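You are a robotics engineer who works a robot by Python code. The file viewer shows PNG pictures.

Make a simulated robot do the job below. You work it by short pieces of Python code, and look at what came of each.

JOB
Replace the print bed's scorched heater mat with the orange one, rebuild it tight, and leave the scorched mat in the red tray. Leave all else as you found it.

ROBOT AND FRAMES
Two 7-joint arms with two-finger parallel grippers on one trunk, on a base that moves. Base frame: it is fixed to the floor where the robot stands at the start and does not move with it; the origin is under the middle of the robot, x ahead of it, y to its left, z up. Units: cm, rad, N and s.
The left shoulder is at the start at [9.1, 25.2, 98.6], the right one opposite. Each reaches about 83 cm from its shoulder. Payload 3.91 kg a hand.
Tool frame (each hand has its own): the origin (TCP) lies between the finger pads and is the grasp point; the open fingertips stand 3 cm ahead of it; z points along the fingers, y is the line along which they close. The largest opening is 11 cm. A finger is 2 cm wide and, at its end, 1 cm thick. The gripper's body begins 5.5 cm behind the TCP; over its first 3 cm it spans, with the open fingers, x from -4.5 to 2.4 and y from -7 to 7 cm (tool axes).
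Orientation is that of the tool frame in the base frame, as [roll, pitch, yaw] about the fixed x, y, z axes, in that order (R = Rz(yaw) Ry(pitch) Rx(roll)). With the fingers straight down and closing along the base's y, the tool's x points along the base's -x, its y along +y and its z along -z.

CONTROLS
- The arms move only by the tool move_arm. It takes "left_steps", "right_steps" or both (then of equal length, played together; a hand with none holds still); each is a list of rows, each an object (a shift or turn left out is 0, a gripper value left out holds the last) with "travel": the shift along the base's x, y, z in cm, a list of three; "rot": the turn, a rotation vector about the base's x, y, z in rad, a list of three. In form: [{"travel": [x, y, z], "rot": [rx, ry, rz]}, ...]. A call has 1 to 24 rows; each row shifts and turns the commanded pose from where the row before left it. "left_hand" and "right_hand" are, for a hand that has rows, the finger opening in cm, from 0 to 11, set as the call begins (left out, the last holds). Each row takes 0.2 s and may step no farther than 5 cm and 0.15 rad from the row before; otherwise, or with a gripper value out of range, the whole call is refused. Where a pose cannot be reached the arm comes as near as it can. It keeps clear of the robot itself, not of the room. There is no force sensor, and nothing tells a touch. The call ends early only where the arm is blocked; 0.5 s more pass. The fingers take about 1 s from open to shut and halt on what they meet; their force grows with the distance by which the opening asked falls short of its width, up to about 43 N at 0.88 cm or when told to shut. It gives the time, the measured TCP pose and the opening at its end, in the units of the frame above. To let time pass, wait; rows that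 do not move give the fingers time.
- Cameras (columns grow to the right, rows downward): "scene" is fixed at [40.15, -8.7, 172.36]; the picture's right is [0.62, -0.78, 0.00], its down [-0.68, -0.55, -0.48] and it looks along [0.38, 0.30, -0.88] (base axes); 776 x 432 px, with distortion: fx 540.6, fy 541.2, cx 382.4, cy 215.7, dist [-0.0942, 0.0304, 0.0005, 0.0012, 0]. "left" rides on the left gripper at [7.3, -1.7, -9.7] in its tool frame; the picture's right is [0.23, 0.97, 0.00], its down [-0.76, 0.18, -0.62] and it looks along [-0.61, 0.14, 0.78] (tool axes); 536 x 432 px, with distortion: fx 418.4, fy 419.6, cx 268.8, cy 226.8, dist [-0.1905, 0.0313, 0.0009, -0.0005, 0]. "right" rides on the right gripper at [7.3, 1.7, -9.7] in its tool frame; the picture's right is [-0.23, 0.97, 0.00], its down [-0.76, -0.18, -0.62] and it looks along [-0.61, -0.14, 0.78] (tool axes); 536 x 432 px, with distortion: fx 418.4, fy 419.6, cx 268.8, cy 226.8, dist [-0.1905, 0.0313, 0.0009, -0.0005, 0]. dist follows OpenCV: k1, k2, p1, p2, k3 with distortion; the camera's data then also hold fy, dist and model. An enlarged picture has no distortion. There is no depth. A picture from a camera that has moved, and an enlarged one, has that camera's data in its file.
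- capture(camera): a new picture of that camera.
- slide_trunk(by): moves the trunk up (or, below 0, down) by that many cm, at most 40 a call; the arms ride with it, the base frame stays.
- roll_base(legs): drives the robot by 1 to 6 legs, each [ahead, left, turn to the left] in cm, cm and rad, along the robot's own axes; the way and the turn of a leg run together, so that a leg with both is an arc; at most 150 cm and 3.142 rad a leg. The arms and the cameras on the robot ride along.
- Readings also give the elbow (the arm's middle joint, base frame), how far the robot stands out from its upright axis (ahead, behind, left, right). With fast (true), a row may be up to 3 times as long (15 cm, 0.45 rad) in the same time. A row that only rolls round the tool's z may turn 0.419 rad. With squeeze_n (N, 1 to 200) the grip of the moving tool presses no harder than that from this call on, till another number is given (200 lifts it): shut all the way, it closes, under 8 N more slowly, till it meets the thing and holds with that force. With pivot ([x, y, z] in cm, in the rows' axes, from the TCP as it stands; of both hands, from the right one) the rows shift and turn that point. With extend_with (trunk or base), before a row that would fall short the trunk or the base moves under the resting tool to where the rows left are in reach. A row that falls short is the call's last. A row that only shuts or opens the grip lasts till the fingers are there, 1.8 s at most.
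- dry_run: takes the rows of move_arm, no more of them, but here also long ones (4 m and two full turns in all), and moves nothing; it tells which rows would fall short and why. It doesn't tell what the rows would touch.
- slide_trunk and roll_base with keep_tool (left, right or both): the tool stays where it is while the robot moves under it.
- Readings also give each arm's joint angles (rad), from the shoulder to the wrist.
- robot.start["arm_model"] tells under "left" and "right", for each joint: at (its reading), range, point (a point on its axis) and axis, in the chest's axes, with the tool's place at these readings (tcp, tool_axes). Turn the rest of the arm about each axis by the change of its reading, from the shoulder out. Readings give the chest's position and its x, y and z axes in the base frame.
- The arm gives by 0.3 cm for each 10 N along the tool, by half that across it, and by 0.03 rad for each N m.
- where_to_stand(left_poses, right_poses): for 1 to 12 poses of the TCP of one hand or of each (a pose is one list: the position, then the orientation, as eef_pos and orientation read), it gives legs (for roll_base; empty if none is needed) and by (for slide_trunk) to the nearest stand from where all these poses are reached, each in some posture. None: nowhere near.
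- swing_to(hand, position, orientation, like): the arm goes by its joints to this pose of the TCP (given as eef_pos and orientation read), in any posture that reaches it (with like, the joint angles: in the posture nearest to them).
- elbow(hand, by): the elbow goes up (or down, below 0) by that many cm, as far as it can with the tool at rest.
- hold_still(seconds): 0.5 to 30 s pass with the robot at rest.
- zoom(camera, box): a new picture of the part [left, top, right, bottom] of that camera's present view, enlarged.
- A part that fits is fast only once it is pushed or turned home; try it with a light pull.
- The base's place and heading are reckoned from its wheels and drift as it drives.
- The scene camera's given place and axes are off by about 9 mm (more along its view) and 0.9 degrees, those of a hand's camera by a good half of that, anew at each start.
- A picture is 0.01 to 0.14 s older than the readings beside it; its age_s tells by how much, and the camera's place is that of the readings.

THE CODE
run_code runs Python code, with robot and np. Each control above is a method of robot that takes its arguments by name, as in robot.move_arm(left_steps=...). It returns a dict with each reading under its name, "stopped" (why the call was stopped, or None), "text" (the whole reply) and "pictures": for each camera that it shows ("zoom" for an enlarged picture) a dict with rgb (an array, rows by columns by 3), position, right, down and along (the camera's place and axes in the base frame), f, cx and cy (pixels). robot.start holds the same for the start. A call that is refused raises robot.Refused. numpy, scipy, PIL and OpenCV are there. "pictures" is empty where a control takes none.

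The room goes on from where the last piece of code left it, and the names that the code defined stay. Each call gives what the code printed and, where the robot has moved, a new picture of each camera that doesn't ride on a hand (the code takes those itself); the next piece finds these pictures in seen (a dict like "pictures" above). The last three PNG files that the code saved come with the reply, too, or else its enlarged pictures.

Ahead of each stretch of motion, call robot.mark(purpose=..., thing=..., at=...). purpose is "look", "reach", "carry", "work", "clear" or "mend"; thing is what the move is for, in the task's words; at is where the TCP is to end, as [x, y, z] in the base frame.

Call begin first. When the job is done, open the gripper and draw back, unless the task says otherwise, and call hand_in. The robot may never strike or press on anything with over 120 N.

Request:
begin()

```text
The code runs in /workdir/runs/start0.
clock: 0.0
left_eef_pos: [43.87, 28.21, 104.64]
left_orientation: [-3.141, 0.0, 3.142]
left_width: 11.0
left_joint angles: [2.698, 0.951, -1.4, 1.866, 2.047, -2.011, 1.049]
left_elbow: [27.82, 50.63, 109.1]
right_eef_pos: [34.46, -12.03, 104.79]
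right_orientation: [-3.141, 0.002, 3.141]
right_width: 10.97
right_joint angles: [2.512, 0.504, -1.021, 2.061, -0.955, 2.009, -1.367]
right_elbow: [37.87, -38.92, 109.0]
trunk travel left (down, up): [-24.5, 27.0]
robot x, y, heading: [-0.1, 0.28, 0.0]
stands out: [49.0, 32.2, 57.7, 46.4]
chest position: [7.44, 0.05, 99.85]
chest axes: [[0.8039, 0.0, -0.5948], [0.0, 1.0, 0.0], [0.5948, 0.0, 0.8039]]
at 0 s; pictures: scene
```

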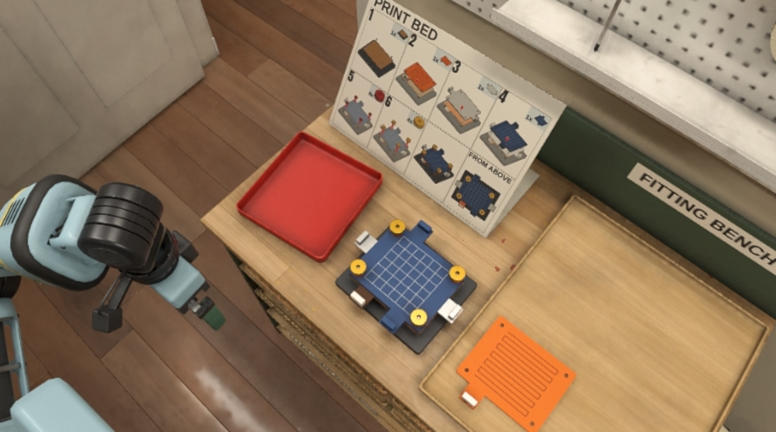

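```python
print(robot.start.keys())
print(robot.start['arm_model'])
from PIL import Image
def save(p,name):
    Image.fromarray(p['rgb']).save(name)
r=robot.zoom(camera='scene',box=[320,0,580,240]); save(r['pictures']['zoom'],'z1.png'); print(r['text'])
r=robot.zoom(camera='scene',box=[325,205,490,365]); save(r['pictures']['zoom'],'z2.png')
zb=r['pictures']['zoom']
r=robot.zoom(camera='scene',box=[440,300,600,432]); save(r['pictures']['zoom'],'z3.png')
print({k:v for k,v in zb.items() if k!='rgb'}, zb['rgb'].shape)
```

```text
dict_keys(['stopped', 'text', 'clock', 'left_eef_pos', 'left_orientation', 'left_width', 'left_joint angles', 'left_elbow', 'right_eef_pos', 'right_orientation', 'right_width', 'right_joint angles', 'right_elbow', 'trunk travel left (down, up)', 'robot x, y, heading', 'stands out', 'chest position', 'chest axes', 'pictures', 'arm_model'])
{'left': {'at': [2.69793, 0.95051, -1.39975, 1.86558, 2.04745, -2.0101, 1.04947], 'range': [[-1.15192, 2.96706], [-0.40143, 2.56563], [-2.56563, 2.56563], [0.03491, 2.51327], [-2.86234, 2.86234], [-2.00713, 2.00713], [-3.00197, 3.00197]], 'point': [[2.0, 18.2, 0.0], [2.0, 25.2, 0.0], [4.49, 33.32, 5.24], [10.88, 50.56, 19.86], [12.84, 44.68, 28.07], [15.13, 28.3, 40.81], [18.4, 28.29, 36.39]], 'axis': [[0.0, -1.0, 0.0], [-0.9032, 0.0, 0.4293], [-0.2496, -0.8137, -0.525], [0.9494, -0.0989, -0.298], [-0.1098, 0.7845, -0.6103], [-0.697, -0.4985, -0.5155], [-0.5947, 0.0002, 0.8039]], 'slides': [False, False, False, False, False, False, False], 'tcp': [26.43, 28.29, 25.54], 'tool_axes': [[-0.8039, -0.0006, -0.5947], [-0.0004, 1.0, -0.0005], [0.5947, -0.0002, -0.8039]]}, 'right': {'at': [2.5117, 0.50457, -1.02154, 2.06123, -0.95452, 2.00957, -1.36642], 'range': [[-1.15192, 2.96706], [-0.40143, 2.56563], [-2.56563, 2.56563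], [0.03491, 2.51327], [-2.86234, 2.86234], [-2.00713, 2.00713], [-3.00197, 3.00197]], 'point': [[2.0, -18.2, 0.0], [2.0, -25.2, 0.0], [7.15, -30.03, 7.06], [18.62, -39.05, 25.46], [15.8, -30.56, 30.52], [7.42, -12.04, 35.37], [10.7, -12.04, 30.95]], 'axis': [[0.0, -1.0, 0.0], [0.8081, 0.0, -0.589], [0.5156, -0.4834, 0.7074], [-0.8379, -0.457, 0.2985], [-0.4008, 0.8863, 0.2319], [-0.7867, -0.2032, -0.583], [0.5954, 0.0001, -0.8034]], 'slides': [False, False, False, False, False, False, False], 'tcp': [18.73, -12.04, 20.1], 'tool_axes': [[-0.8034, -0.0002, -0.5954], [-0.0002, 1.0, 0.0], [0.5954, 0.0001, -0.8034]]}}
1.77 times; it has an f, cx and cy of its own
{'position': array([ 40.15,  -8.7 , 172.36]), 'right': array([ 0.6229, -0.7823,  0.    ]), 'down': array([-0.6848, -0.5452, -0.4835]), 'along': array([ 0.3783,  0.3012, -0.8753]), 'f': 1461.4, 'cx': 319.4, 'cy': 29.0, 'age_s': 0.098} (436, 776, 3)
at 0 s; pictures: z1.png, z2.png, z3.png
```

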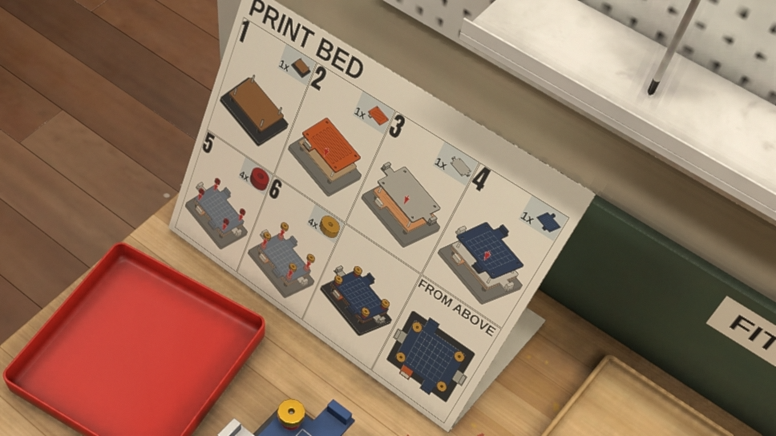

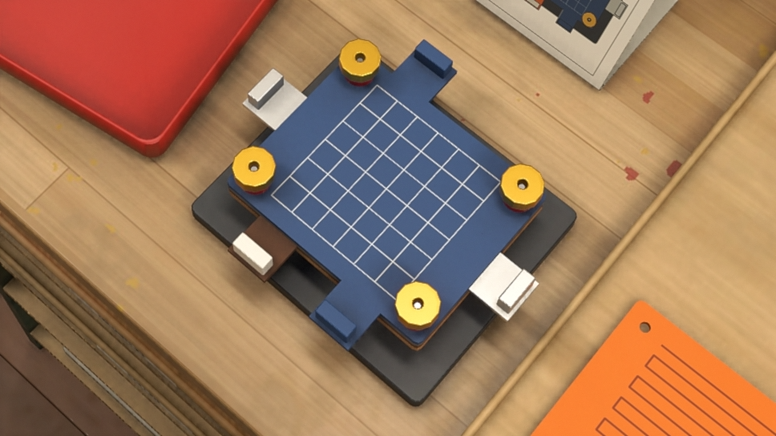

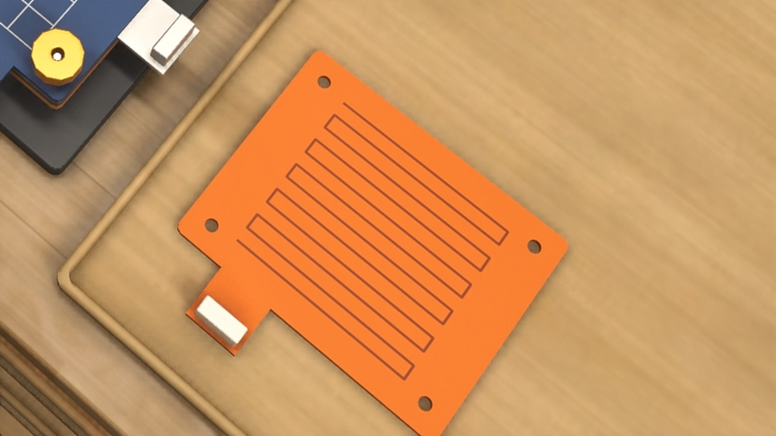

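```python
r=robot.zoom(camera='scene',box=[335,0,465,110]); save(r['pictures']['zoom'],'z1.png')
r=robot.zoom(camera='scene',box=[325,70,455,190]); save(r['pictures']['zoom'],'z2.png')
r=robot.zoom(camera='scene',box=[420,70,570,235]); save(r['pictures']['zoom'],'z3.png')
```

```text
at 0 s; pictures: z1.png, z2.png, z3.png
```

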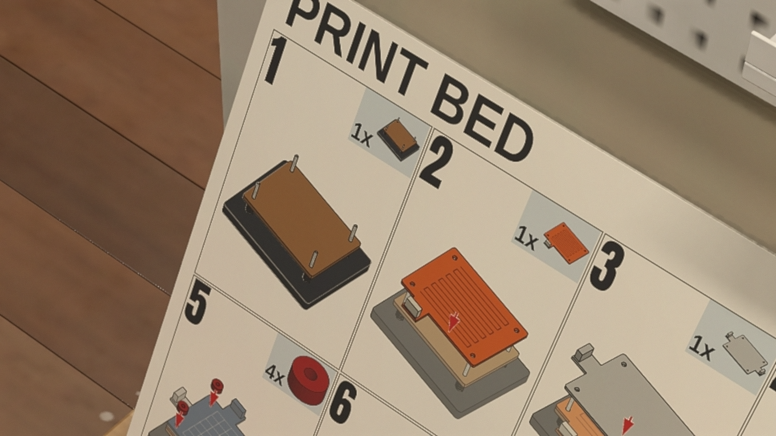

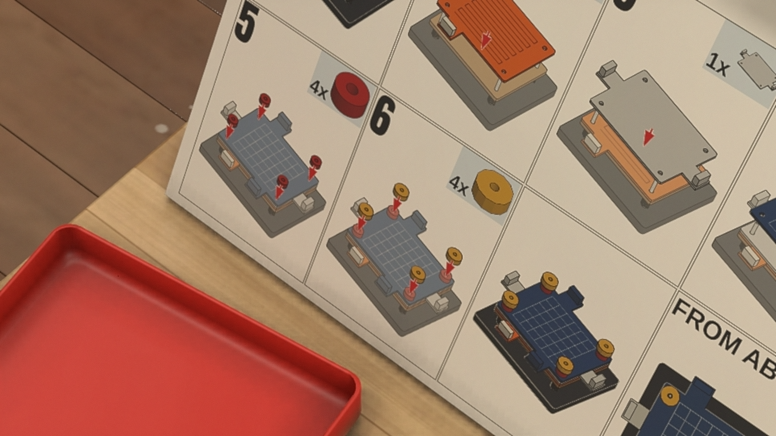

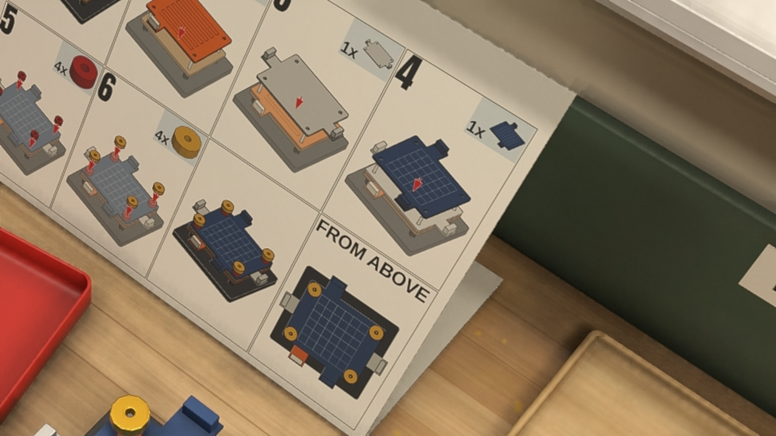

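```python
L=robot.capture(camera='left'); R=robot.capture(camera='right')
im=np.hstack([L['pictures']['left']['rgb'],R['pictures']['right']['rgb']]); Image.fromarray(im).save('z1.png')
print({k:v for k,v in L['pictures']['left'].items() if k!='rgb'})
print({k:v for k,v in robot.start['pictures']['scene'].items() if k!='rgb'})
r=robot.zoom(camera='scene',box=[340,265,460,345]); save(r['pictures']['zoom'],'z2.png')
r=robot.zoom(camera='scene',box=[440,160,520,230]); save(r['pictures']['zoom'],'z3.png')
```

```text
{'position': array([ 36.69,  26.77, 114.24]), 'right': array([-2.286e-01,  9.735e-01,  7.000e-04]), 'down': array([0.7616, 0.1783, 0.623 ]), 'along': array([ 0.6064,  0.1429, -0.7822]), 'f': 418.4, 'cx': 268.8, 'cy': 226.8, 'fy': 419.6, 'dist': array([-0.1905,  0.0313,  0.0009, -0.0005,  0.    ]), 'model': 'radial', 'age_s': 0.123}
{'position': array([ 40.15,  -8.7 , 172.36]), 'right': array([ 0.6229, -0.7823,  0.    ]), 'down': array([-0.6848, -0.5452, -0.4835]), 'along': array([ 0.3783,  0.3012, -0.8753]), 'f': 540.6, 'cx': 382.4, 'cy': 215.7, 'fy': 541.2, 'dist': array([-0.0942,  0.0304,  0.0005,  0.0012,  0.    ]), 'model': 'radial', 'age_s': 0.098}
at 0 s; pictures: z1.png, z2.png, z3.png
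```

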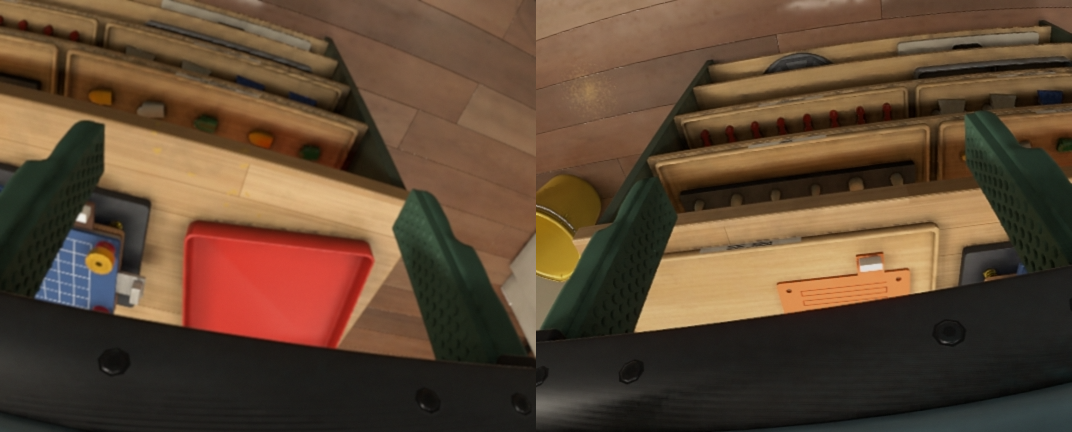

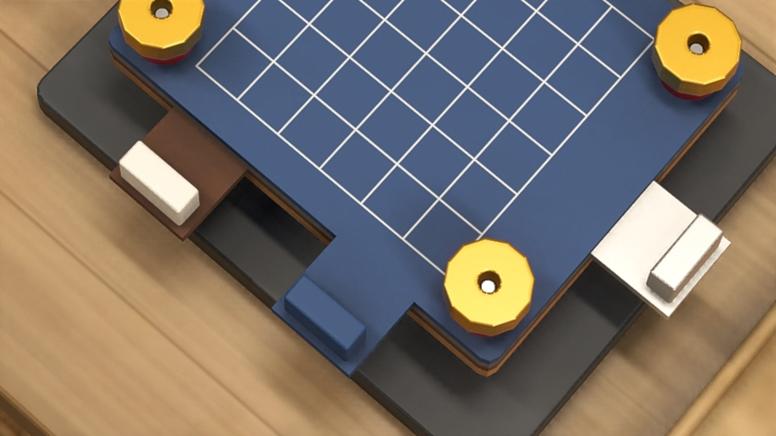

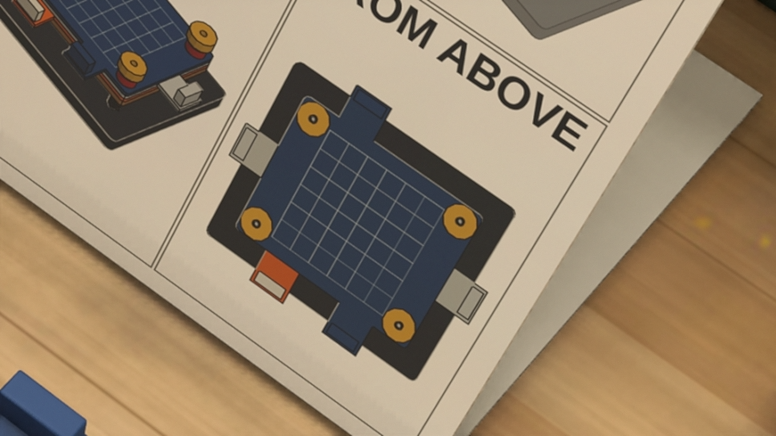

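```python
import cv2
from scipy.spatial.transform import Rotation as Rot
np.set_printoptions(precision=3,suppress=True,linewidth=150)
def ray(p,uv):
    u,v=uv
    if 'dist' in p and p.get('dist') is not None:
        K=np.array([[p['f'],0,p['cx']],[0,p.get('fy',p['f']),p['cy']],[0,0,1.]])
        xy=cv2.undistortPointsIter(np.array([[[u,v]]],float),K,np.array(p['dist'],float),None,None,(3,100,1e-9))[0,0]
    else:
        xy=np.array([(u-p['cx'])/p['f'],(v-p['cy'])/p['f']])
    d=xy[0]*np.array(p['right'])+xy[1]*np.array(p['down'])+np.array(p['along'])
    return np.array(p['position'],float),d/np.linalg.norm(d)
def onz(p,uv,z):
    o,d=ray(p,uv); return o+d*(z-o[2])/d[2]
def proj(p,X):
    X=np.atleast_2d(np.array(X,float))-np.array(p['position'])
    c=np.stack([X@p['right'],X@p['down'],X@p['along']],1)
    if 'dist' in p and p.get('dist') is not None:
        K=np.array([[p['f'],0,p['cx']],[0,p.get('fy',p['f']),p['cy']],[0,0,1.]])
        return cv2.projectPoints(c,np.zeros(3),np.zeros(3),K,np.array(p['dist'],float))[0][:,0]
    return np.stack([p['f']*c[:,0]/c[:,2]+p['cx'],p['f']*c[:,1]/c[:,2]+p['cy']],1)
def tri(obs):
    A=np.zeros((3,3));b=np.zeros(3);rs=[]
    for p,uv in obs:
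        o,d=ray(p,uv);M=np.eye(3)-np.outer(d,d);A+=M;b+=M@o;rs.append((o,M))
    X=np.linalg.solve(A,b)
    return X,[round(float(np.linalg.norm(M@(X-o))),3) for o,M in rs]
def Z(cam,box,name=None):
    p=robot.zoom(camera=cam,box=box)['pictures']['zoom']
    if name: save(p,name)
    return p
zl0=Z('left',[40,180,200,320],'z1.png')
zr0=Z('right',[220,210,500,330],'z2.png')
zm0=Z('scene',[440,300,600,432])
zb0=zb
print(zl0['rgb'].shape, zr0['rgb'].shape)
```

```text
(434, 536, 3) (434, 536, 3)
at 0 s; pictures: z1.png, z2.png
```

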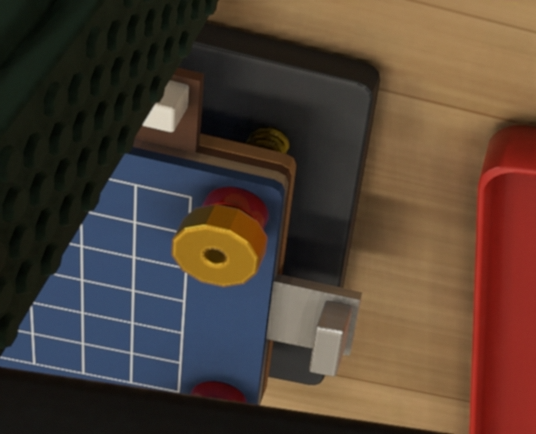

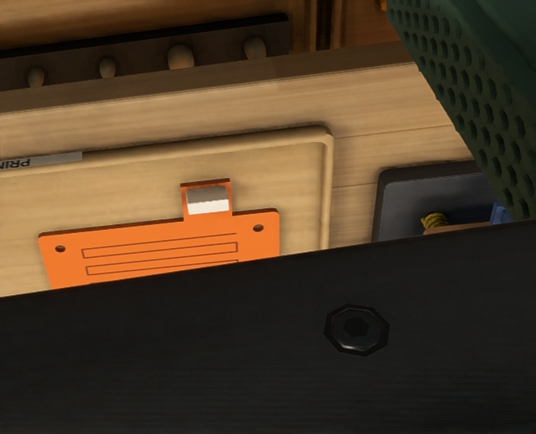

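```python
print('nut near-left',tri([(zl0,(215,256)),(zb0,(254,167))]))
print('hole near-left',tri([(zr0,(258,228)),(zm0,(211,225))]))
print('hole near-right',tri([(zr0,(61,248)),(zm0,(425,404))]))
print('tray corner',tri([(zr0,(330,130)),(zm0,(60,275))]))
print('black base corner',tri([(zl0,(376,73)),(zb0,(192,205))]))
print('grid corner',tri([(zl0,(191,197)),(zb0,(272,193))]))
sc=robot.start['pictures']['scene']
print('red tray',tri([(L['pictures']['left'],(187,229)),(sc,(322,257))]),tri([(L['pictures']['left'],(373,250)),(sc,(238,206))]))
```

```text
nut near-left (array([66.462, 17.48 , 86.664]), [0.385, 0.385])
hole near-left (array([66.057, -7.045, 78.276]), [0.364, 0.364])
hole near-right (array([ 65.377, -20.85 ,  77.916]), [0.373, 0.373])
tray corner (array([59.001, -1.987, 77.594]), [0.182, 0.182])
black base corner (array([63.63 , 20.93 , 79.817]), [0.616, 0.616])
grid corner (array([66.403, 16.044, 84.399]), [0.476, 0.476])
red tray (array([65.207, 25.286, 81.212]), [0.796, 0.796]) (array([63.494, 45.439, 80.901]), [0.791, 0.791])
at 0 s; pictures: none, as the robot has not moved
```

```python
for n,uv in dict(NL=(254,167),FL=(360,58),FR=(522,184),NR=(418,303)).items(): print('nut',n,onz(zb0,uv,86.3))
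for n,uv in dict(NL=(211,225),FL=(324,82),FR=(534,246),NR=(425,404)).items(): print('hole',n,onz(zm0,uv,78.2))
for n,uv in dict(a=(192,205),b=(416,403),c=(577,216)).items(): print('base',n,onz(zb0,uv,79))
for n,uv in dict(mat=(252,252),blueN=(334,322),blueF=(434,55),grayL=(265,88),grayR=(516,289)).items(): print('tab',n,onz(zb0,uv,85))
print('newtab',onz(zm0,(221,318),80))
for uv in [(302,131),(382,177),(322,257),(238,206)]: print('red',onz(sc,uv,80))
for uv in [(574,196),(421,387),(769,323)]: print('wood tray',onz(sc,uv,78.5))
for uv in [(331,124),(487,237),(537,177),(202,218),(330,108)]: print('sheet foot/table',onz(sc,uv,77.6))
for z in (90,95,100):
  print(z,onz(sc,(566,104),z),onz(sc,(375,0),z))
Z('scene',[520,150,776,432],'z1.png');Z('scene',[190,100,400,280],'z2.png');Z('scene',[380,205,470,290],'z3.png')
```

```text
nut NL [66.853 17.907 86.3  ]
nut FL [77.303 17.427 86.3  ]
nut FR [76.561  3.831 86.3  ]
nut NR [66.159  4.325 86.3  ]
hole NL [66.05 -6.68 78.2 ]
hole FL [76.617 -7.185 78.2  ]
hole FR [ 75.96  -20.915  78.2  ]
hole NR [ 65.375 -20.448  78.2  ]
base a [64.304 21.676 79.   ]
base b [62.972  1.576 79.   ]
base c [80.045  0.618 79.   ]
tab mat [62.709 14.688 85.   ]
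tab blueN [62.364  7.84  85.   ]
tab blueF [81.163 14.047 85.   ]
tab grayL [72.12 21.4  85.  ]
tab grayR [71.071  0.293 85.   ]
newtab [61.939 -9.8   80.   ]
red [85.551 49.532 80.   ]
red [87.042 28.74  80.   ]
red [66.089 26.442 80.   ]
red [63.92  46.898 80.   ]
wood tray [108.743  -4.2    78.5  ]
wood tray [58.778 -2.249 78.5  ]
wood tray [107.689 -46.81   78.5  ]
sheet foot/table [92.165 47.3   77.6  ]
sheet foot/table [90.175  4.849 77.6  ]
sheet foot/table [108.597   4.287  77.6  ]
sheet foot/table [57.982 52.108 77.6  ]
sheet foot/table [95.474 50.513 77.6  ]
90 [118.469   6.843  90.   ] [118.52  55.88  90.  ]
95 [113.714   5.9    95.   ] [113.762  51.959  95.   ]
100 [108.96    4.956 100.   ] [109.005  48.039 100.   ]
at 0 s; pictures: z1.png, z2.png, z3.png
```

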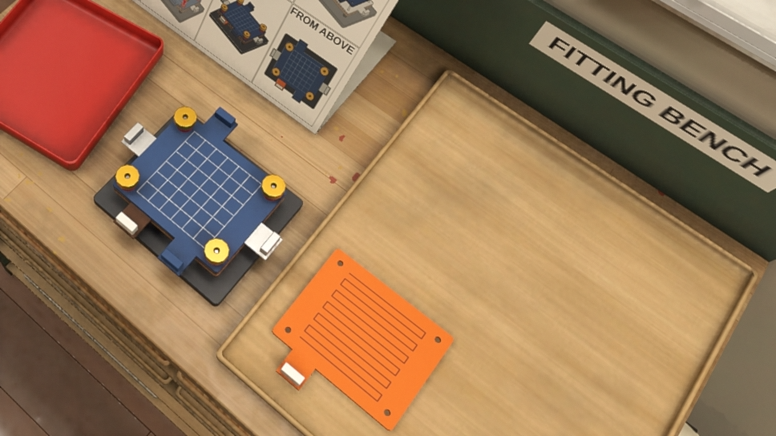

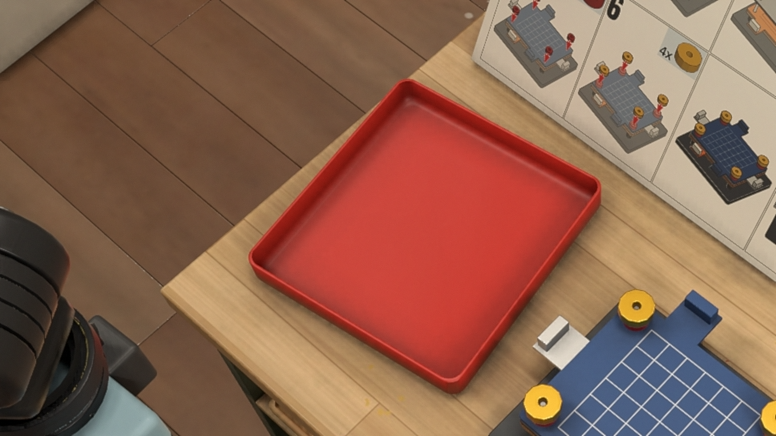

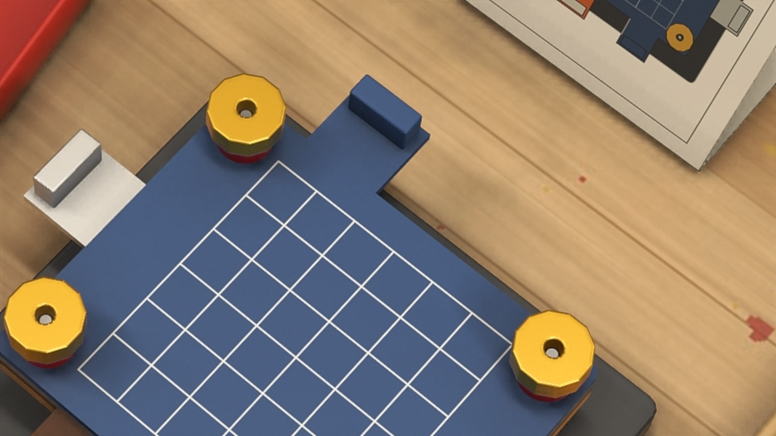

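```python
Lp=L['pictures']['left'];Rp=R['pictures']['right']
print('shelf corner',tri([(Lp,(330,38)),(Rp,(509,22))]))
print('table edge', onz(Lp,(405,190),77.6), onz(Lp,(0,95),77.6), onz(Rp,(100,224),77.6))
def pose(x,y,z,yaw=np.pi): return [x,y,z,-np.pi,0,yaw]
rp=[pose(77.3,17.4,88),pose(66.8,17.9,88),pose(76.5,3.8,88),pose(62,-10,82),pose(85,-10,82),pose(63,-32,82),pose(62.5,8,95)]
lp=[pose(77.3,17.4,88),pose(66.8,17.9,88),pose(67,40,83),pose(62.7,14.7,90),pose(85,20,82)]
print(robot.where_to_stand(left_poses=lp,right_poses=rp)['text'])
print(robot.where_to_stand(right_poses=rp)['text'])
print(robot.where_to_stand(left_poses=lp,right_poses=rp[2:])['text'])
AM=robot.start['arm_model']
def fk(hand,q,chest_p,chest_R,full=False):
    m=AM[hand];T=np.eye(4);pts=[]
    for i in range(7):
        a=np.array(m['axis'][i]);a=a/np.linalg.norm(a);p=np.array(m['point'][i])
        pts.append(chest_p+chest_R@(T[:3,:3]@p+T[:3,3]))
        Ri=Rot.from_rotvec(a*(q[i]-m['at'][i])).as_matrix();Ti=np.eye(4);Ti[:3,:3]=Ri;Ti[:3,3]=p-Ri@p
        T=T@Ti
    P=chest_p+chest_R@(T[:3,:3]@np.array(m['tcp'])+T[:3,3]);Rm=chest_R@T[:3,:3]@np.array(m['tool_axes']).T
    return (P,Rm,np.array(pts)) if full else (P,Rm)
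cp=np.array(robot.start['chest position']);cR=np.array(robot.start['chest axes']).T
for h in ('left','right'):
    print(fk(h,robot.start[h+'_joint angles'],cp,cR,True))
```

```text
shelf corner (array([58.757, 47.812,  4.798]), [0.523, 0.523])
table edge [56.883 46.5   77.6  ] [55.032  4.034 77.6  ] [ 51.026 -35.948  77.6  ]
legs: [[22.5, 15.0, 0.0]]
by: 0.0
legs: [[15.0, 7.5, 0.0], [0.0, 0.0, 0.524]]
by: 0.0
legs: [[22.5, 7.5, 0.0]]
by: -10.0
(array([ 43.868,  28.373, 104.651]), array([[-1.   , -0.001, -0.   ],
       [-0.   ,  1.   ,  0.001],
       [ 0.   ,  0.001, -1.   ]]), array([[  9.048,  18.25 ,  98.66 ],
       [  9.048,  25.25 ,  98.66 ],
       [ 14.163,  33.373, 101.39 ],
       [ 27.988,  50.621, 109.339],
       [ 34.448,  44.741, 114.772],
       [ 43.87 ,  28.361, 123.648],
       [ 43.869,  28.357, 118.15 ]]))
(array([ 34.45 , -11.961, 104.889]), array([[-1.   , -0.001,  0.002],
       [-0.001,  1.   ,  0.001],
       [-0.002,  0.001, -1.   ]]), array([[  9.048, -18.15 ,  98.66 ],
       [  9.048, -25.15 ,  98.66 ],
       [ 17.389, -29.975, 101.276],
       [ 37.556, -38.983, 109.254],
       [ 38.291, -30.495, 115.003],
       [ 34.426, -11.981, 123.892],
       [ 34.438, -11.975, 118.388]]))
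at 0 s; pictures: scene
```

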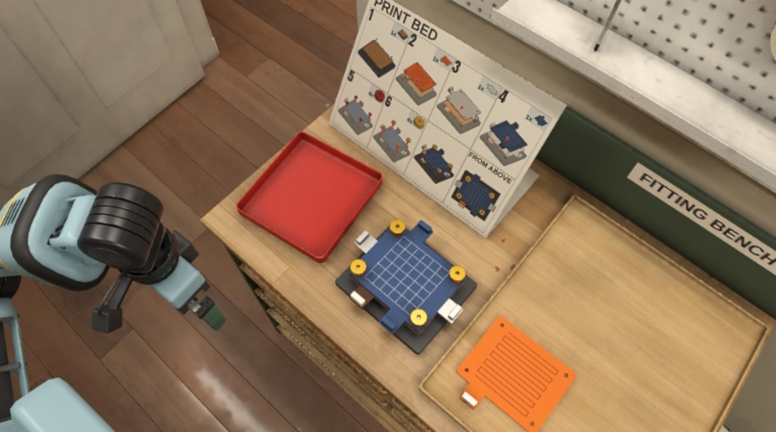

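```python
for z in (20,30,40,60,80,100,110):
    print(z,onz(sc,(56,379),z),onz(sc,(116,430),z),onz(sc,(15,400),z))
print(proj(sc,[[32,0,25],[32,25,25],[25,25,25],[0,25,25],[32,25,0],[27.8,50.6,109],[9,25,98.6],[7.4,0,110]]))
Z('scene',[0,250,260,432],'z1.png');
print(onz(Rp,(270,0),0),onz(Lp,(270,0),0),onz(Rp,(530,0),0),onz(Rp,(530,0),25))
```

```text
20 [ 6.159 83.648 20.   ] [ 8.733 59.076 20.   ] [-5.266 88.084 20.   ]
30 [ 8.39  77.587 30.   ] [10.795 54.628 30.   ] [-2.285 81.732 30.   ]
40 [10.621 71.526 40.   ] [12.857 50.18  40.   ] [ 0.696 75.38  40.   ]
60 [15.083 59.404 60.   ] [16.981 41.283 60.   ] [ 6.658 62.675 60.   ]
80 [19.545 47.281 80.   ] [21.105 32.386 80.   ] [12.619 49.97  80.   ]
100 [ 24.007  35.159 100.   ] [ 25.229  23.489 100.   ] [ 18.581  37.266 100.   ]
110 [ 26.238  29.098 110.   ] [ 27.291  19.04  110.   ] [ 21.562  30.913 110.   ]
[[333.974 511.167]
 [260.229 443.456]
 [241.208 465.847]
 [168.906 550.832]
 [277.178 452.468]
 [-22.184 266.559]
 [ 14.001 527.667]
 [ 79.253 751.431]]
[ 44.221 -13.952   0.   ] [53.425 31.114  0.   ] [55.004 56.835  0.   ] [48.942 42.165 25.   ]
at 0 s; pictures: z1.png
```

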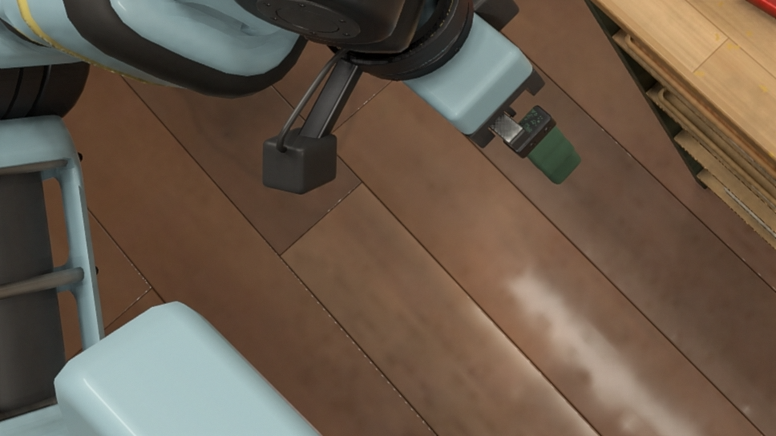

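```python
from scipy.optimize import least_squares
def Rdown(psi):
    # psi: heading of the tool's x axis (the camera's side) in the base frame
    c,s=np.cos(psi),np.sin(psi)
    return np.array([[c,s,0],[s,-c,0],[0,0,-1.]])
def ik(hand,P,Rm,q0,cp,cR):
    rg=np.array(AM[hand]['range'])
    q0=np.clip(q0,rg[:,0]+1e-3,rg[:,1]-1e-3)
    def f(q):
        p,r=fk(hand,q,cp,cR)
        return np.r_[p-P,30*Rot.from_matrix(r@Rm.T).as_rotvec(),0.05*(q-q0)]
    s=least_squares(f,q0,bounds=(rg[:,0],rg[:,1]))
    return s.x,np.linalg.norm(s.fun[:6])
cp2=cp+np.array([18,12,0])
for P in [(66.2,4.3,88),(76.5,3.8,88),(77.3,17.4,88),(66.8,17.9,88),(77.3,17.4,93),(82,-8,82),(86,-20,82),(62,-37,82),(62,-10,82)]:
    q,e=ik('right',np.array(P),Rdown(np.pi),np.array(robot.start['right_joint angles']),cp2,cR);print(P,q,round(e,3),fk('right',q,cp2,cR,True)[2][3])
for P in [(62.7,14.7,87),(62,-10,82),(62,-10,92),(67,41,83)]:
  for psi in (np.pi/2,-np.pi/2):
    q,e=ik('left',np.array(P),Rdown(psi),np.array(robot.start['left_joint angles']),cp2,cR);print(P,psi,q,round(e,3),fk('left',q,cp2,cR,True)[2][3])
```

```text
(66.2, 4.3, 88) [ 2.234  0.442 -1.35   1.837 -1.485  1.788 -1.735] 0.0 [ 58.344 -24.754 100.142]
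(76.5, 3.8, 88) [ 2.28   0.334 -1.426  1.394 -1.532  1.749 -2.072] 0.0 [ 59.342 -21.25  101.445]
(77.3, 17.4, 88) [ 2.332 -0.076 -1.494  0.972 -1.505  1.696 -2.085] 0.0 [ 59.719  -7.65  102.982]
(66.8, 17.9, 88) [ 2.303  0.051 -1.435  1.491 -1.486  1.718 -1.689] 0.0 [ 60.242 -11.887 102.246]
(77.3, 17.4, 93) [ 2.413 -0.105 -1.459  0.895 -1.466  1.768 -2.12 ] 0.0 [ 59.069  -6.691 105.677]
(82, -8, 82) [ 2.199  0.508 -1.48   1.261 -1.605  1.651 -2.39 ] 0.0 [ 57.577 -26.725  98.654]
(86, -20, 82) [ 2.216  0.581 -1.502  0.972 -1.606  1.636 -2.751] 0.0 [ 56.508 -28.904  99.121]
(62, -37, 82) [ 2.106  1.493 -1.392  1.891 -1.554  1.647 -2.744] 0.0 [ 32.602 -46.096  98.627]
(62, -10, 82) [ 2.073  0.918 -1.335  2.173 -1.565  1.723 -1.896] 0.0 [ 49.462 -37.817  96.331]
(62.7, 14.7, 87) 1.5707963267948966 [ 2.337  0.331 -1.49   1.873  1.724 -1.651 -0.018] 0.0 [ 59.192  45.233 103.075]
(62.7, 14.7, 87) -1.5707963267948966 [ 2.735  0.277 -1.927  1.872  2.017 -1.257  3.002] 0.0 [ 55.906  43.661 114.234]
(62, -10, 82) 1.5707963267948966 [ 2.275 -0.401 -1.571  1.092  1.636 -1.56  -0.078] 0.931 [ 56.443  21.486 100.623]
(62, -10, 82) -1.5707963267948966 [ 2.39  -0.401 -1.714  1.077  1.834 -1.444  3.002] 1.452 [ 56.111  21.515 103.579]
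(62, -10, 92) 1.5707963267948966 [ 2.548 -0.401 -1.571  1.029  1.906 -1.595 -0.132] 1.284 [ 54.823  21.486 108.483]
(62, -10, 92) -1.5707963267948966 [ 2.561 -0.401 -1.588  1.028  1.928 -1.583  3.002] 1.293 [ 54.712  21.487 108.793]
(67, 41, 83) 1.5707963267948966 [ 2.307  1.029 -1.591  1.977  1.644 -1.611 -0.622] 0.0 [ 46.694  64.211 100.554]
(67, 41, 83) -1.5707963267948966 [ 2.355  1.027 -1.65   1.977  1.659 -1.584  2.518] 0.0 [ 46.637  64.187 101.326]
at 0 s; pictures: none, as the robot has not moved
```

```python
for bx,by in [(18,9),(18,8),(18,7),(20,9),(20,8)]:
    cp2=cp+np.array([bx,by,0]);print(bx,by)
    for P in [(77.3,17.4,88),(77.3,17.4,92)]:
        q,e=ik('right',np.array(P),Rdown(np.pi),np.array(robot.start['right_joint angles']),cp2,cR);print('  R',P,q,round(e,3))
    for P in [(62,-10,81.5),(62,-10,88)]:
        q,e=ik('left',np.array(P),Rdown(np.pi/2),np.array(robot.start['left_joint angles']),cp2,cR);print('  L',P,q,round(e,3))
```

```text
18 9
  R (77.3, 17.4, 88) [ 2.344 -0.185 -1.51   0.83  -1.496  1.687 -2.118] 0.001
  R (77.3, 17.4, 92) [ 2.411 -0.213 -1.482  0.759 -1.465  1.745 -2.152] 0.001
  L (62, -10, 81.5) [ 2.302 -0.334 -1.619  1.188  1.683 -1.531 -0.053] 0.0
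  L (62, -10, 88) [ 2.411 -0.339 -1.534  1.149  1.758 -1.621 -0.074] 0.0
18 8
  R (77.3, 17.4, 88) [ 2.348 -0.226 -1.515  0.772 -1.492  1.685 -2.135] 0.001
  R (77.3, 17.4, 92) [ 2.416 -0.257 -1.488  0.695 -1.463  1.743 -2.172] 0.001
  L (62, -10, 81.5) [ 2.3   -0.299 -1.616  1.237  1.678 -1.532 -0.038] 0.0
  L (62, -10, 88) [ 2.407 -0.304 -1.53   1.2    1.755 -1.621 -0.058] 0.0
18 7
  R (77.3, 17.4, 88) [ 2.352 -0.27  -1.521  0.708 -1.488  1.683 -2.156] 0.001
  R (77.3, 17.4, 92) [ 2.422 -0.305 -1.495  0.62  -1.46   1.742 -2.199] 0.001
  L (62, -10, 81.5) [ 2.299 -0.265 -1.613  1.285  1.674 -1.532 -0.025] 0.0
  L (62, -10, 88) [ 2.404 -0.27  -1.527  1.248  1.753 -1.622 -0.044] 0.0
20 9
  R (77.3, 17.4, 88) [ 2.338 -0.135 -1.495  0.975 -1.496  1.691 -2.022] 0.0
  R (77.3, 17.4, 92) [ 2.403 -0.156 -1.463  0.917 -1.462  1.748 -2.048] 0.0
  L (62, -10, 81.5) [ 2.304 -0.326 -1.614  1.264  1.681 -1.528  0.015] 0.0
  L (62, -10, 88) [ 2.413 -0.329 -1.524  1.227  1.761 -1.617 -0.005] 0.0
20 8
  R (77.3, 17.4, 88) [ 2.342 -0.171 -1.5    0.928 -1.493  1.688 -2.034] 0.0
  R (77.3, 17.4, 92) [ 2.408 -0.194 -1.469  0.866 -1.46   1.745 -2.062] 0.001
  L (62, -10, 81.5) [ 2.302 -0.292 -1.611  1.312  1.676 -1.529  0.029] 0.0
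  L (62, -10, 88) [ 2.409 -0.295 -1.521  1.276  1.758 -1.618  0.01 ] 0.0
at 0 s; pictures: none, as the robot has not moved
```

```python
robot.mark(purpose='reach',thing='print bed',at=[53.5,-3.5,104.8])
S=robot.roll_base(legs=[[19,8.3,0]]);print(S['text'])
LOG=[]
def toolR(S,h): return Rot.from_euler('xyz',S[h+'_orientation']).as_matrix()
def cap(cam,name=None):
    r=robot.capture(camera=cam);p=r['pictures'][cam]
    if cam!='scene':
        p['tcp']=np.array(r.get(cam+'_eef_pos',S[cam+'_eef_pos']));p['R']=toolR(r if cam+'_orientation' in r else S,cam)
    p['cam']=cam
    if name: save(p,name)
    return p
l1=cap('left');r1=cap('right')
Image.fromarray(np.hstack([l1['rgb'],r1['rgb']])).save('z1.png')
print(robot.capture(camera='left').keys())
```

```text
clock: 1.9
left_eef_pos: [62.41, 36.54, 104.59]
left_orientation: [-3.141, 0.0, -3.137]
left_width: 11.0
left_joint angles: [2.698, 0.949, -1.4, 1.866, 2.047, -2.011, 1.049]
left_elbow: [46.53, 58.74, 109.24]
right_eef_pos: [53.07, -3.81, 104.78]
right_orientation: [-3.14, 0.001, -3.137]
right_width: 10.97
right_joint angles: [2.512, 0.504, -1.021, 2.061, -0.955, 2.009, -1.367]
right_elbow: [55.92, -30.92, 109.23]
trunk travel left (down, up): [-24.5, 27.0]
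robot x, y, heading: [18.51, 8.25, 0.002]
stands out: [49.0, 32.1, 57.7, 46.4]
chest position: [26.03, 8.15, 99.77]
chest axes: [[0.8035, 0.0021, -0.5953], [-0.0028, 1.0, -0.0003], [0.5953, 0.0019, 0.8035]]
dict_keys(['stopped', 'text', 'taken', 'pictures'])
at 2 s; pictures: scene, z1.png
```

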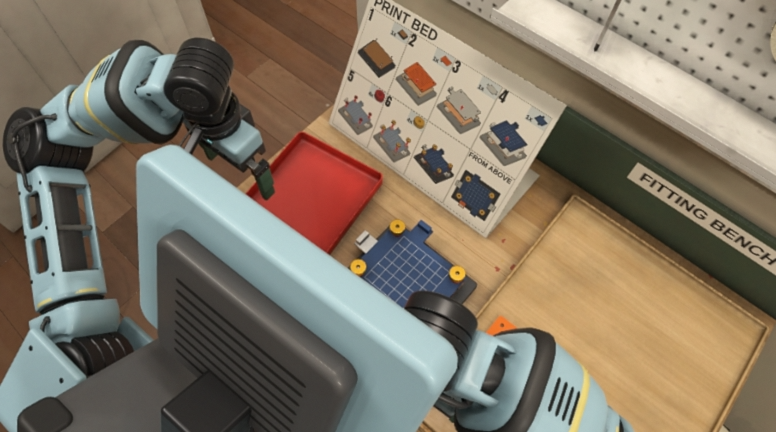

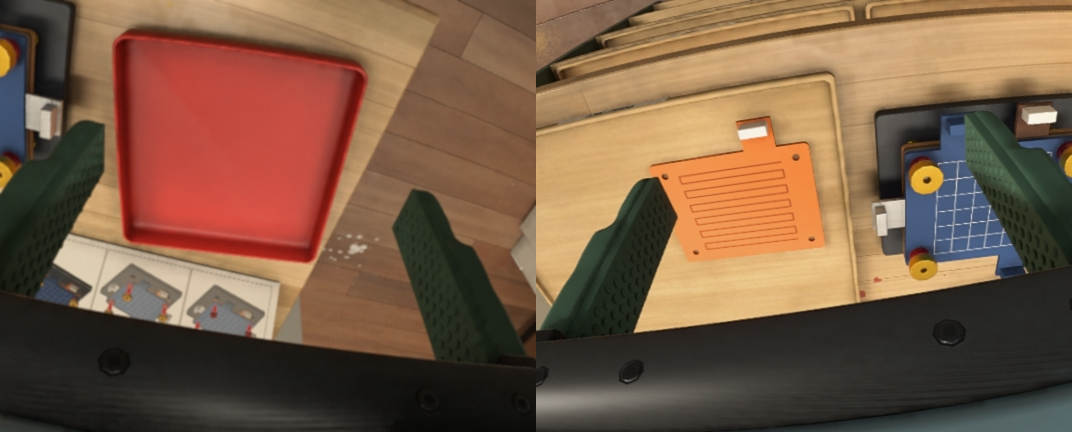

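```python
ra1=Z('right',[325,90,500,300],'z1.png')
ra2=Z('right',[100,105,310,275],'z2.png')
ra3=Z('right',[420,85,536,200],'z3.png')
la1=Z('left',[0,0,130,200])
print({k:v for k,v in ra1.items() if k!='rgb'})
```

```text
{'position': array([ 45.85,  -2.14, 114.42]), 'right': array([ 0.222,  0.975, -0.002]), 'down': array([ 0.763, -0.173,  0.623]), 'along': array([ 0.607, -0.14 , -0.782]), 'f': 796.3, 'cx': -27.1, 'cy': 284.9, 'age_s': 0.105}
at 2 s; pictures: z1.png, z2.png, z3.png
```

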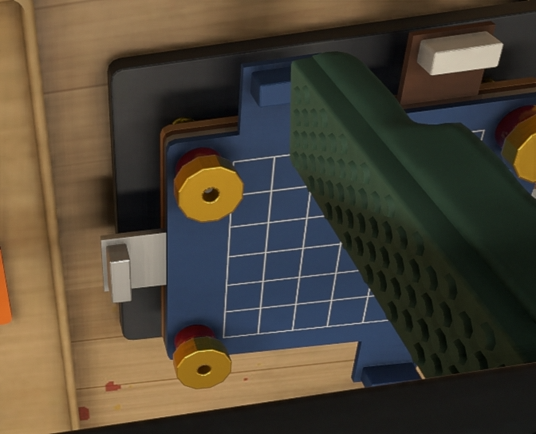

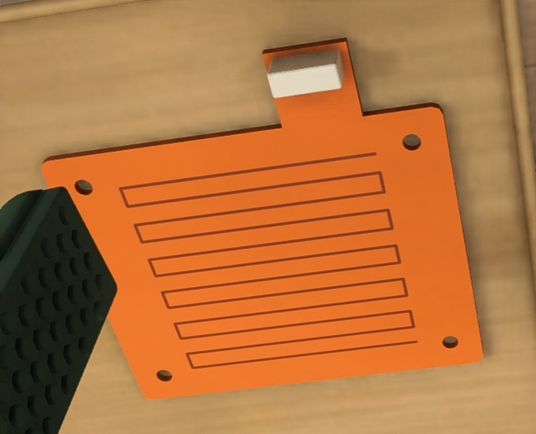

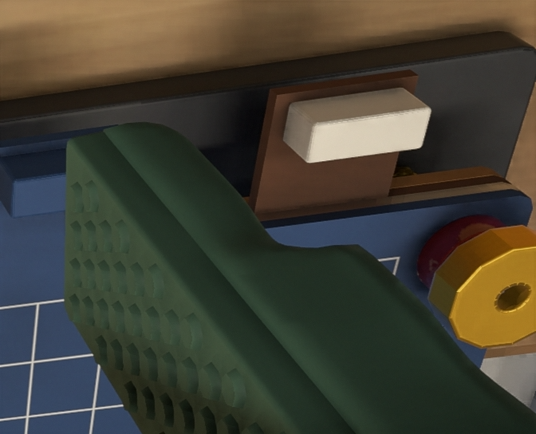

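```python
print(tri([(ra1,(210,194)),(zb0,(418,303))]), tri([(ra1,(204,370)),(zb0,(522,184))]))
print(tri([(ra2,(411.5,142)),(zr0,(258,228))]), tri([(ra2,(411.5,142)),(zm0,(211,225))]))
for z in (86,86.5,87): print(onz(ra1,(210,194),z),onz(ra1,(204,370),z))
def pos(h): return np.array(S[h+'_eef_pos'])
def psi_of(Rm): return np.arctan2(Rm[1,0],Rm[0,0])
def q7(h): return S[h+'_joint angles'][6]
def brief(h): 
    Rm=toolR(S,h)
    return f"{h} p={pos(h)} psi={psi_of(Rm):.3f} tilt=({Rm[0,2]:.4f},{Rm[1,2]:.4f}) w={S[h+'_width']} q={np.array(S[h+'_joint angles'])} stop={S['stopped']} t={S['clock']}"
CMD={h:[pos(h),toolR(S,h)] for h in ('left','right')}
def prof(n):
    # trapezoid speed profile, cumulative 0..1
    if n<=2: return np.arange(1,n+1)/n
    v=np.ones(n);v[0]=v[-1]=0.5
    return np.cumsum(v)/v.sum()
def path_rows(h,pts,dpsi=0.,Rend=None,vmax=3.5,wmax=0.145,n=None,smooth=0.):
    """rows through the points pts (polyline, corners rounded), turning dpsi about base z on the way, ending at Rend if given"""
    P0,R0=CMD[h]
    pts=[P0]+[np.array(p,float) for p in pts]
    if smooth>0 and len(pts)>2:
        out=[pts[0]]
        for a,b,c in zip(pts[:-2],pts[1:-1],pts[2:]):
            la,lc=np.linalg.norm(b-a),np.linalg.norm(c-b)
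            u=b+(a-b)*min(smooth/max(la,1e-6),.5);w=b+(c-b)*min(smooth/max(lc,1e-6),.5)
            for t in np.linspace(0,1,9): out.append((1-t)**2*u+2*t*(1-t)*b+t*t*w)
        pts=out+[pts[-1]]
    pts=np.array(pts);s=np.r_[0,np.cumsum(np.linalg.norm(np.diff(pts,axis=0),axis=1))]
    Rz=lambda a:Rot.from_rotvec([0,0,a]).as_matrix()
    res=np.zeros(3) if Rend is None else Rot.from_matrix((Rz(dpsi)@R0).T@Rend).as_rotvec()
    if n is None:
        m=max(s[-1]/vmax,(abs(dpsi)+np.linalg.norm(res))/wmax)
        n=int(np.ceil(m))+1 if m>1 else 1
        if n==2: n=2
    rows=[];Pp,Rp_=P0,R0
    for t in prof(n):
        P=np.array([np.interp(t*s[-1],s,pts[:,k]) for k in range(3)]) if s[-1]>0 else P0
        Rm=Rz(dpsi*t)@R0@Rot.from_rotvec(res*t).as_matrix()
        rows.append({'travel':[float(x) for x in P-Pp],'rot':[float(x) for x in Rot.from_matrix(Rm@Rp_.T).as_rotvec()]})
        Pp,Rp_=P,Rm
    return rows
def apply_rows(h,rows):
    P,Rm=CMD[h]
    for r in rows:
        P=P+np.array(r.get('travel',[0,0,0]));Rm=Rot.from_rotvec(r.get('rot',[0,0,0])).as_matrix()@Rm
    CMD[h]=[P,Rm]
def play(h,rows,hand=None,quiet=False,**kw):
    global S
    for i in range(0,len(rows),24):
        a={h+'_steps':rows[i:i+24]}
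        if hand is not None: a[h+'_hand']=float(hand)
        S=robot.move_arm(**a,**kw)
        apply_rows(h,rows[i:i+24])
        LOG.append((h,pos(h),toolR(S,h),S[h+'_width'],CMD[h][0].copy(),CMD[h][1].copy()))
        if S['stopped']:
            print('STOPPED',S['text']);raise RuntimeError('stopped')
    if not quiet: print(brief(h),'| err',pos(h)-CMD[h][0],Rot.from_matrix(toolR(S,h)@CMD[h][1].T).as_rotvec())
    return S
def go(h,pts,dpsi=0.,level=True,hand=None,vmax=3.5,n=None,smooth=0.,dry=False,quiet=False,Rend=None,**kw):
    if np.ndim(pts)==1: pts=[pts]
    if Rend is None and level: Rend=Rdown(psi_of(CMD[h][1])+dpsi)
    rows=path_rows(h,pts,dpsi,Rend,vmax=vmax,n=n,smooth=smooth)
    if dry:
        print(len(rows),robot.dry_run(**{h+'_steps':rows[:24]})['text']);return
    return play(h,rows,hand,quiet,**kw)
go('right',[65.5,4,96],dpsi=-3.2,dry=True)
print(robot.dry_run(right_steps=[{'travel':[12.5,8,-9],'rot':[0,0,-2.2]},{'travel':[0,0,-4],'rot':[0,0,-2.3]},{'travel':[0,0,-3]},{'rot':[0,0,2.8]},{'rot':[0,0,2.8]}])['text'])
```

```text
(array([67.008,  4.37 , 83.599]), [0.363, 0.363]) (array([77.276,  3.565, 84.6  ]), [0.509, 0.509])
(array([64.599, -7.426, 79.588]), [0.106, 0.106]) (array([65.815, -7.137, 77.868]), [0.559, 0.559])
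[65.375  3.525 86.   ] [75.758  2.806 86.   ]
[65.032  3.425 86.5  ] [75.232  2.719 86.5  ]
[64.688  3.325 87.   ] [74.706  2.632 87.   ]
24 every row is in reach
every row is in reach
at 2 s; pictures: scene
```

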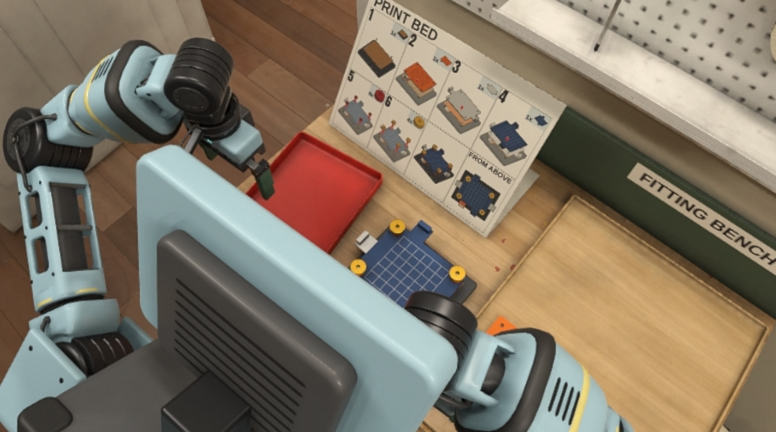

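```python
robot.mark(purpose='reach',thing='near right nut of the print bed',at=[65.4,3.7,88.3])
def shot(h,boxes=()):
    p=cap(h);p['q']=np.array(S[h+'_joint angles']);p['w']=S[h+'_width']
    return p
def Zat(h,X,half,name=None):
    """zoom of hand camera h centred on the base point X"""
    p=robot.capture(camera=h)['pictures'][h]
    u,v=proj(p,X)[0];H,W=p['rgb'].shape[:2];a=half*W/H
    u=np.clip(u,a,W-a);v=np.clip(v,half,H-half)
    z=Z(h,[int(u-a),int(v-half),int(u+a),int(v+half)],name)
    z['cam']=h
    if h!='scene': z['tcp']=pos(h);z['R']=toolR(S,h)
    return z
go('right',[64.5,3.0,98.5],dpsi=-1.5,hand=5.5)
v1=shot('right');v1z=Zat('right',[65.4,3.7,86],60)
v1f=Z('right',[0,0,536,432])
go('right',[65.3,3.6,94.5],dpsi=-1.5)
v2=shot('right');v2z=Zat('right',[65.4,3.7,86],70)
v2f=Z('right',[0,0,536,432])
Image.fromarray(np.hstack([v1['rgb'],v2['rgb']])).save('z1.png')
Image.fromarray(np.hstack([v1z['rgb'],v2z['rgb']])).save('z2.png')
```

```text
right p=[64.44  2.98 98.56] psi=1.648 tilt=(-0.0027,0.0018) w=5.5 q=[ 2.63   0.375 -1.51   1.733 -1.141  1.714 -0.244] stop=None t=4.8 | err [-0.06 -0.02  0.06] [0.002 0.003 0.002]
right p=[65.29  3.7  94.5 ] psi=0.143 tilt=(-0.0012,-0.0058) w=5.5 q=[ 2.695  0.36  -1.695  1.758 -1.117  1.548  1.223] stop=None t=7.6 | err [-0.01  0.1   0.  ] [-0.006  0.001 -0.003]
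at 8 s; pictures: scene, z1.png, z2.png
```

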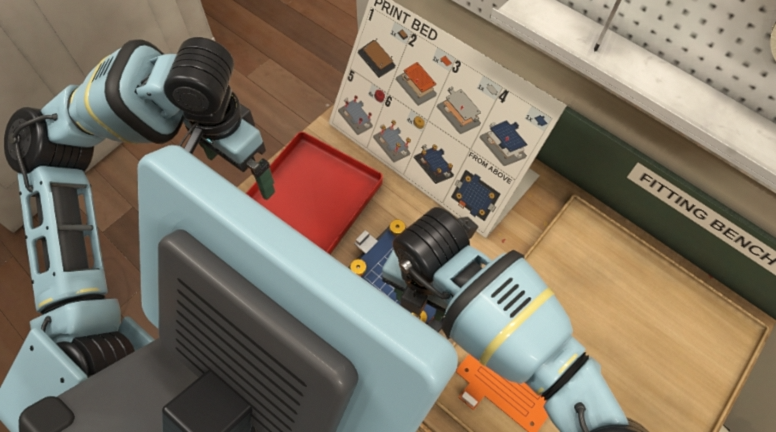

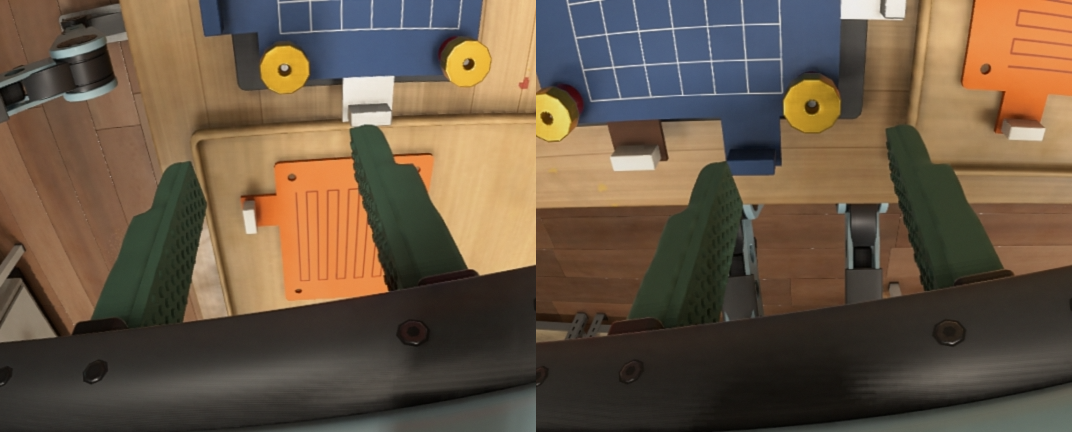

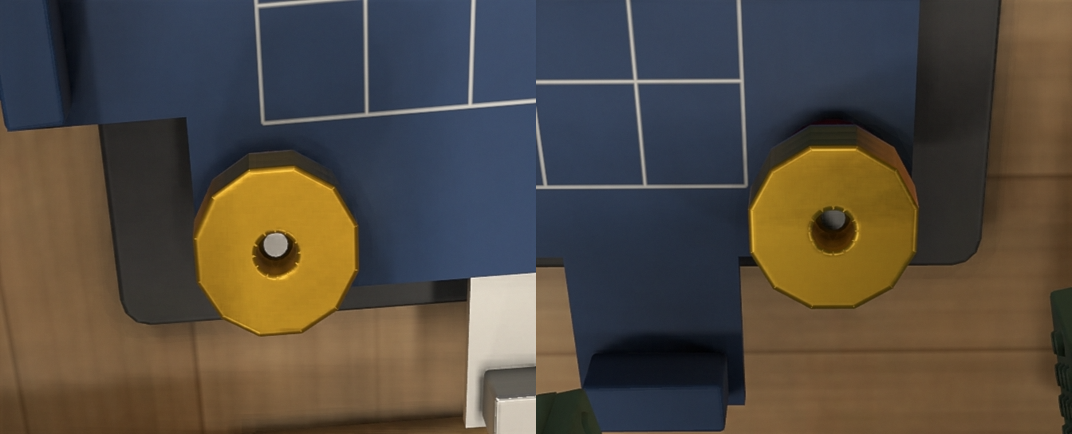

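```python
HE={'right':np.zeros(6),'left':np.zeros(6)}
def fix(p,he=None):
    """picture with the corrected camera place"""
    if he is None: he=HE[p['cam']]
    Rc=np.stack([p['right'],p['down'],p['along']],1).astype(float)
    U,_,Vt=np.linalg.svd(Rc);Rc=U@Vt
    R2=Rc@Rot.from_rotvec(he[3:]).as_matrix()
    q=dict(p);q['position']=np.array(p['position'])+Rc@he[:3];q['right'],q['down'],q['along']=R2.T
    return q
for p in (ra1,ra2,ra3,v1f,v2f): p['cam']='right'
obs=[('nNR',v1z,(276,254)),('nFR',v1,(468.5,63)),('hNL',v1,(292,177)),('hNR',v1,(299,291)),('gNR',v1z,(263,123.5)),('gFR',v1,(462,25.5)),
('nNR',v2z,(297.5,231)),('nNL',v2,(11,119)),('gNR',v2z,(210,186)),('gNL',v2,(55,100)),('hNL',v2,(450,69)),
('nNR',ra1,(210,194)),('nFR',ra1,(204,370)),('gNR',ra1,(233.5,161.5)),('gFR',ra1,(223,338)),('gNL',ra3,(398,258)),('nNL',ra3,(514,297)),
('hNL',ra2,(411.5,142)),('hNR',ra2,(83.5,187))]
def BA(obs,h,verbose=True,he0=None):
    names=sorted({o[0] for o in obs})
    X0=[tri([(fix(p),uv) for n,p,uv in obs if n==k])[0] for k in names]
    def f(x):
        X=x[6:].reshape(-1,3);r=[]
        for n,p,uv in obs:
            r.append((proj(fix(p,x[:6]),X[names.index(n)])[0]-uv)*418/p['f']/0.6)
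        return np.r_[np.concatenate(r),x[:3]/0.4,x[3:6]/0.008]
    s=least_squares(f,np.r_[HE[h],np.ravel(X0)])
    if verbose:
        print('he',s.x[:3],s.x[3:6]*1000,'rms px',np.sqrt(np.mean(s.fun[:-6]**2))*0.6)
        print(np.round(s.fun[:-6].reshape(-1,2).T*0.6,1))
    return s.x[:6],dict(zip(names,s.x[6:].reshape(-1,3)))
he,PT=BA(obs,'right');HE['right']=he
for k,v in PT.items():print(k,v)
```

```text
he [ 0.017 -0.11  -0.08 ] [ 5.209 -7.47  -3.366] rms px 0.17877641219573714
[[-0.1  0.1 -0.4 -0.3  0.1  0.  -0.   0.1  0.   0.1 -0.  -0.2  0.2 -0.2  0.1  0.2  0.1  0.1 -0.2]
 [-0.1  0.1  0.2 -0.4 -0.2  0.   0.  -0.   0.2 -0.  -0.3  0.1 -0.3  0.  -0.1  0.   0.   0.1  0.4]]
gFR [76.374  4.207 82.745]
gNL [66.281 15.551 83.026]
gNR [65.384  4.927 83.156]
hNL [64.605 -7.666 78.676]
hNR [ 63.714 -21.271  78.666]
nFR [75.799  2.685 85.381]
nNL [66.432 17.059 85.361]
nNR [65.353  3.411 85.406]
at 8 s; pictures: none, as the robot has not moved
```

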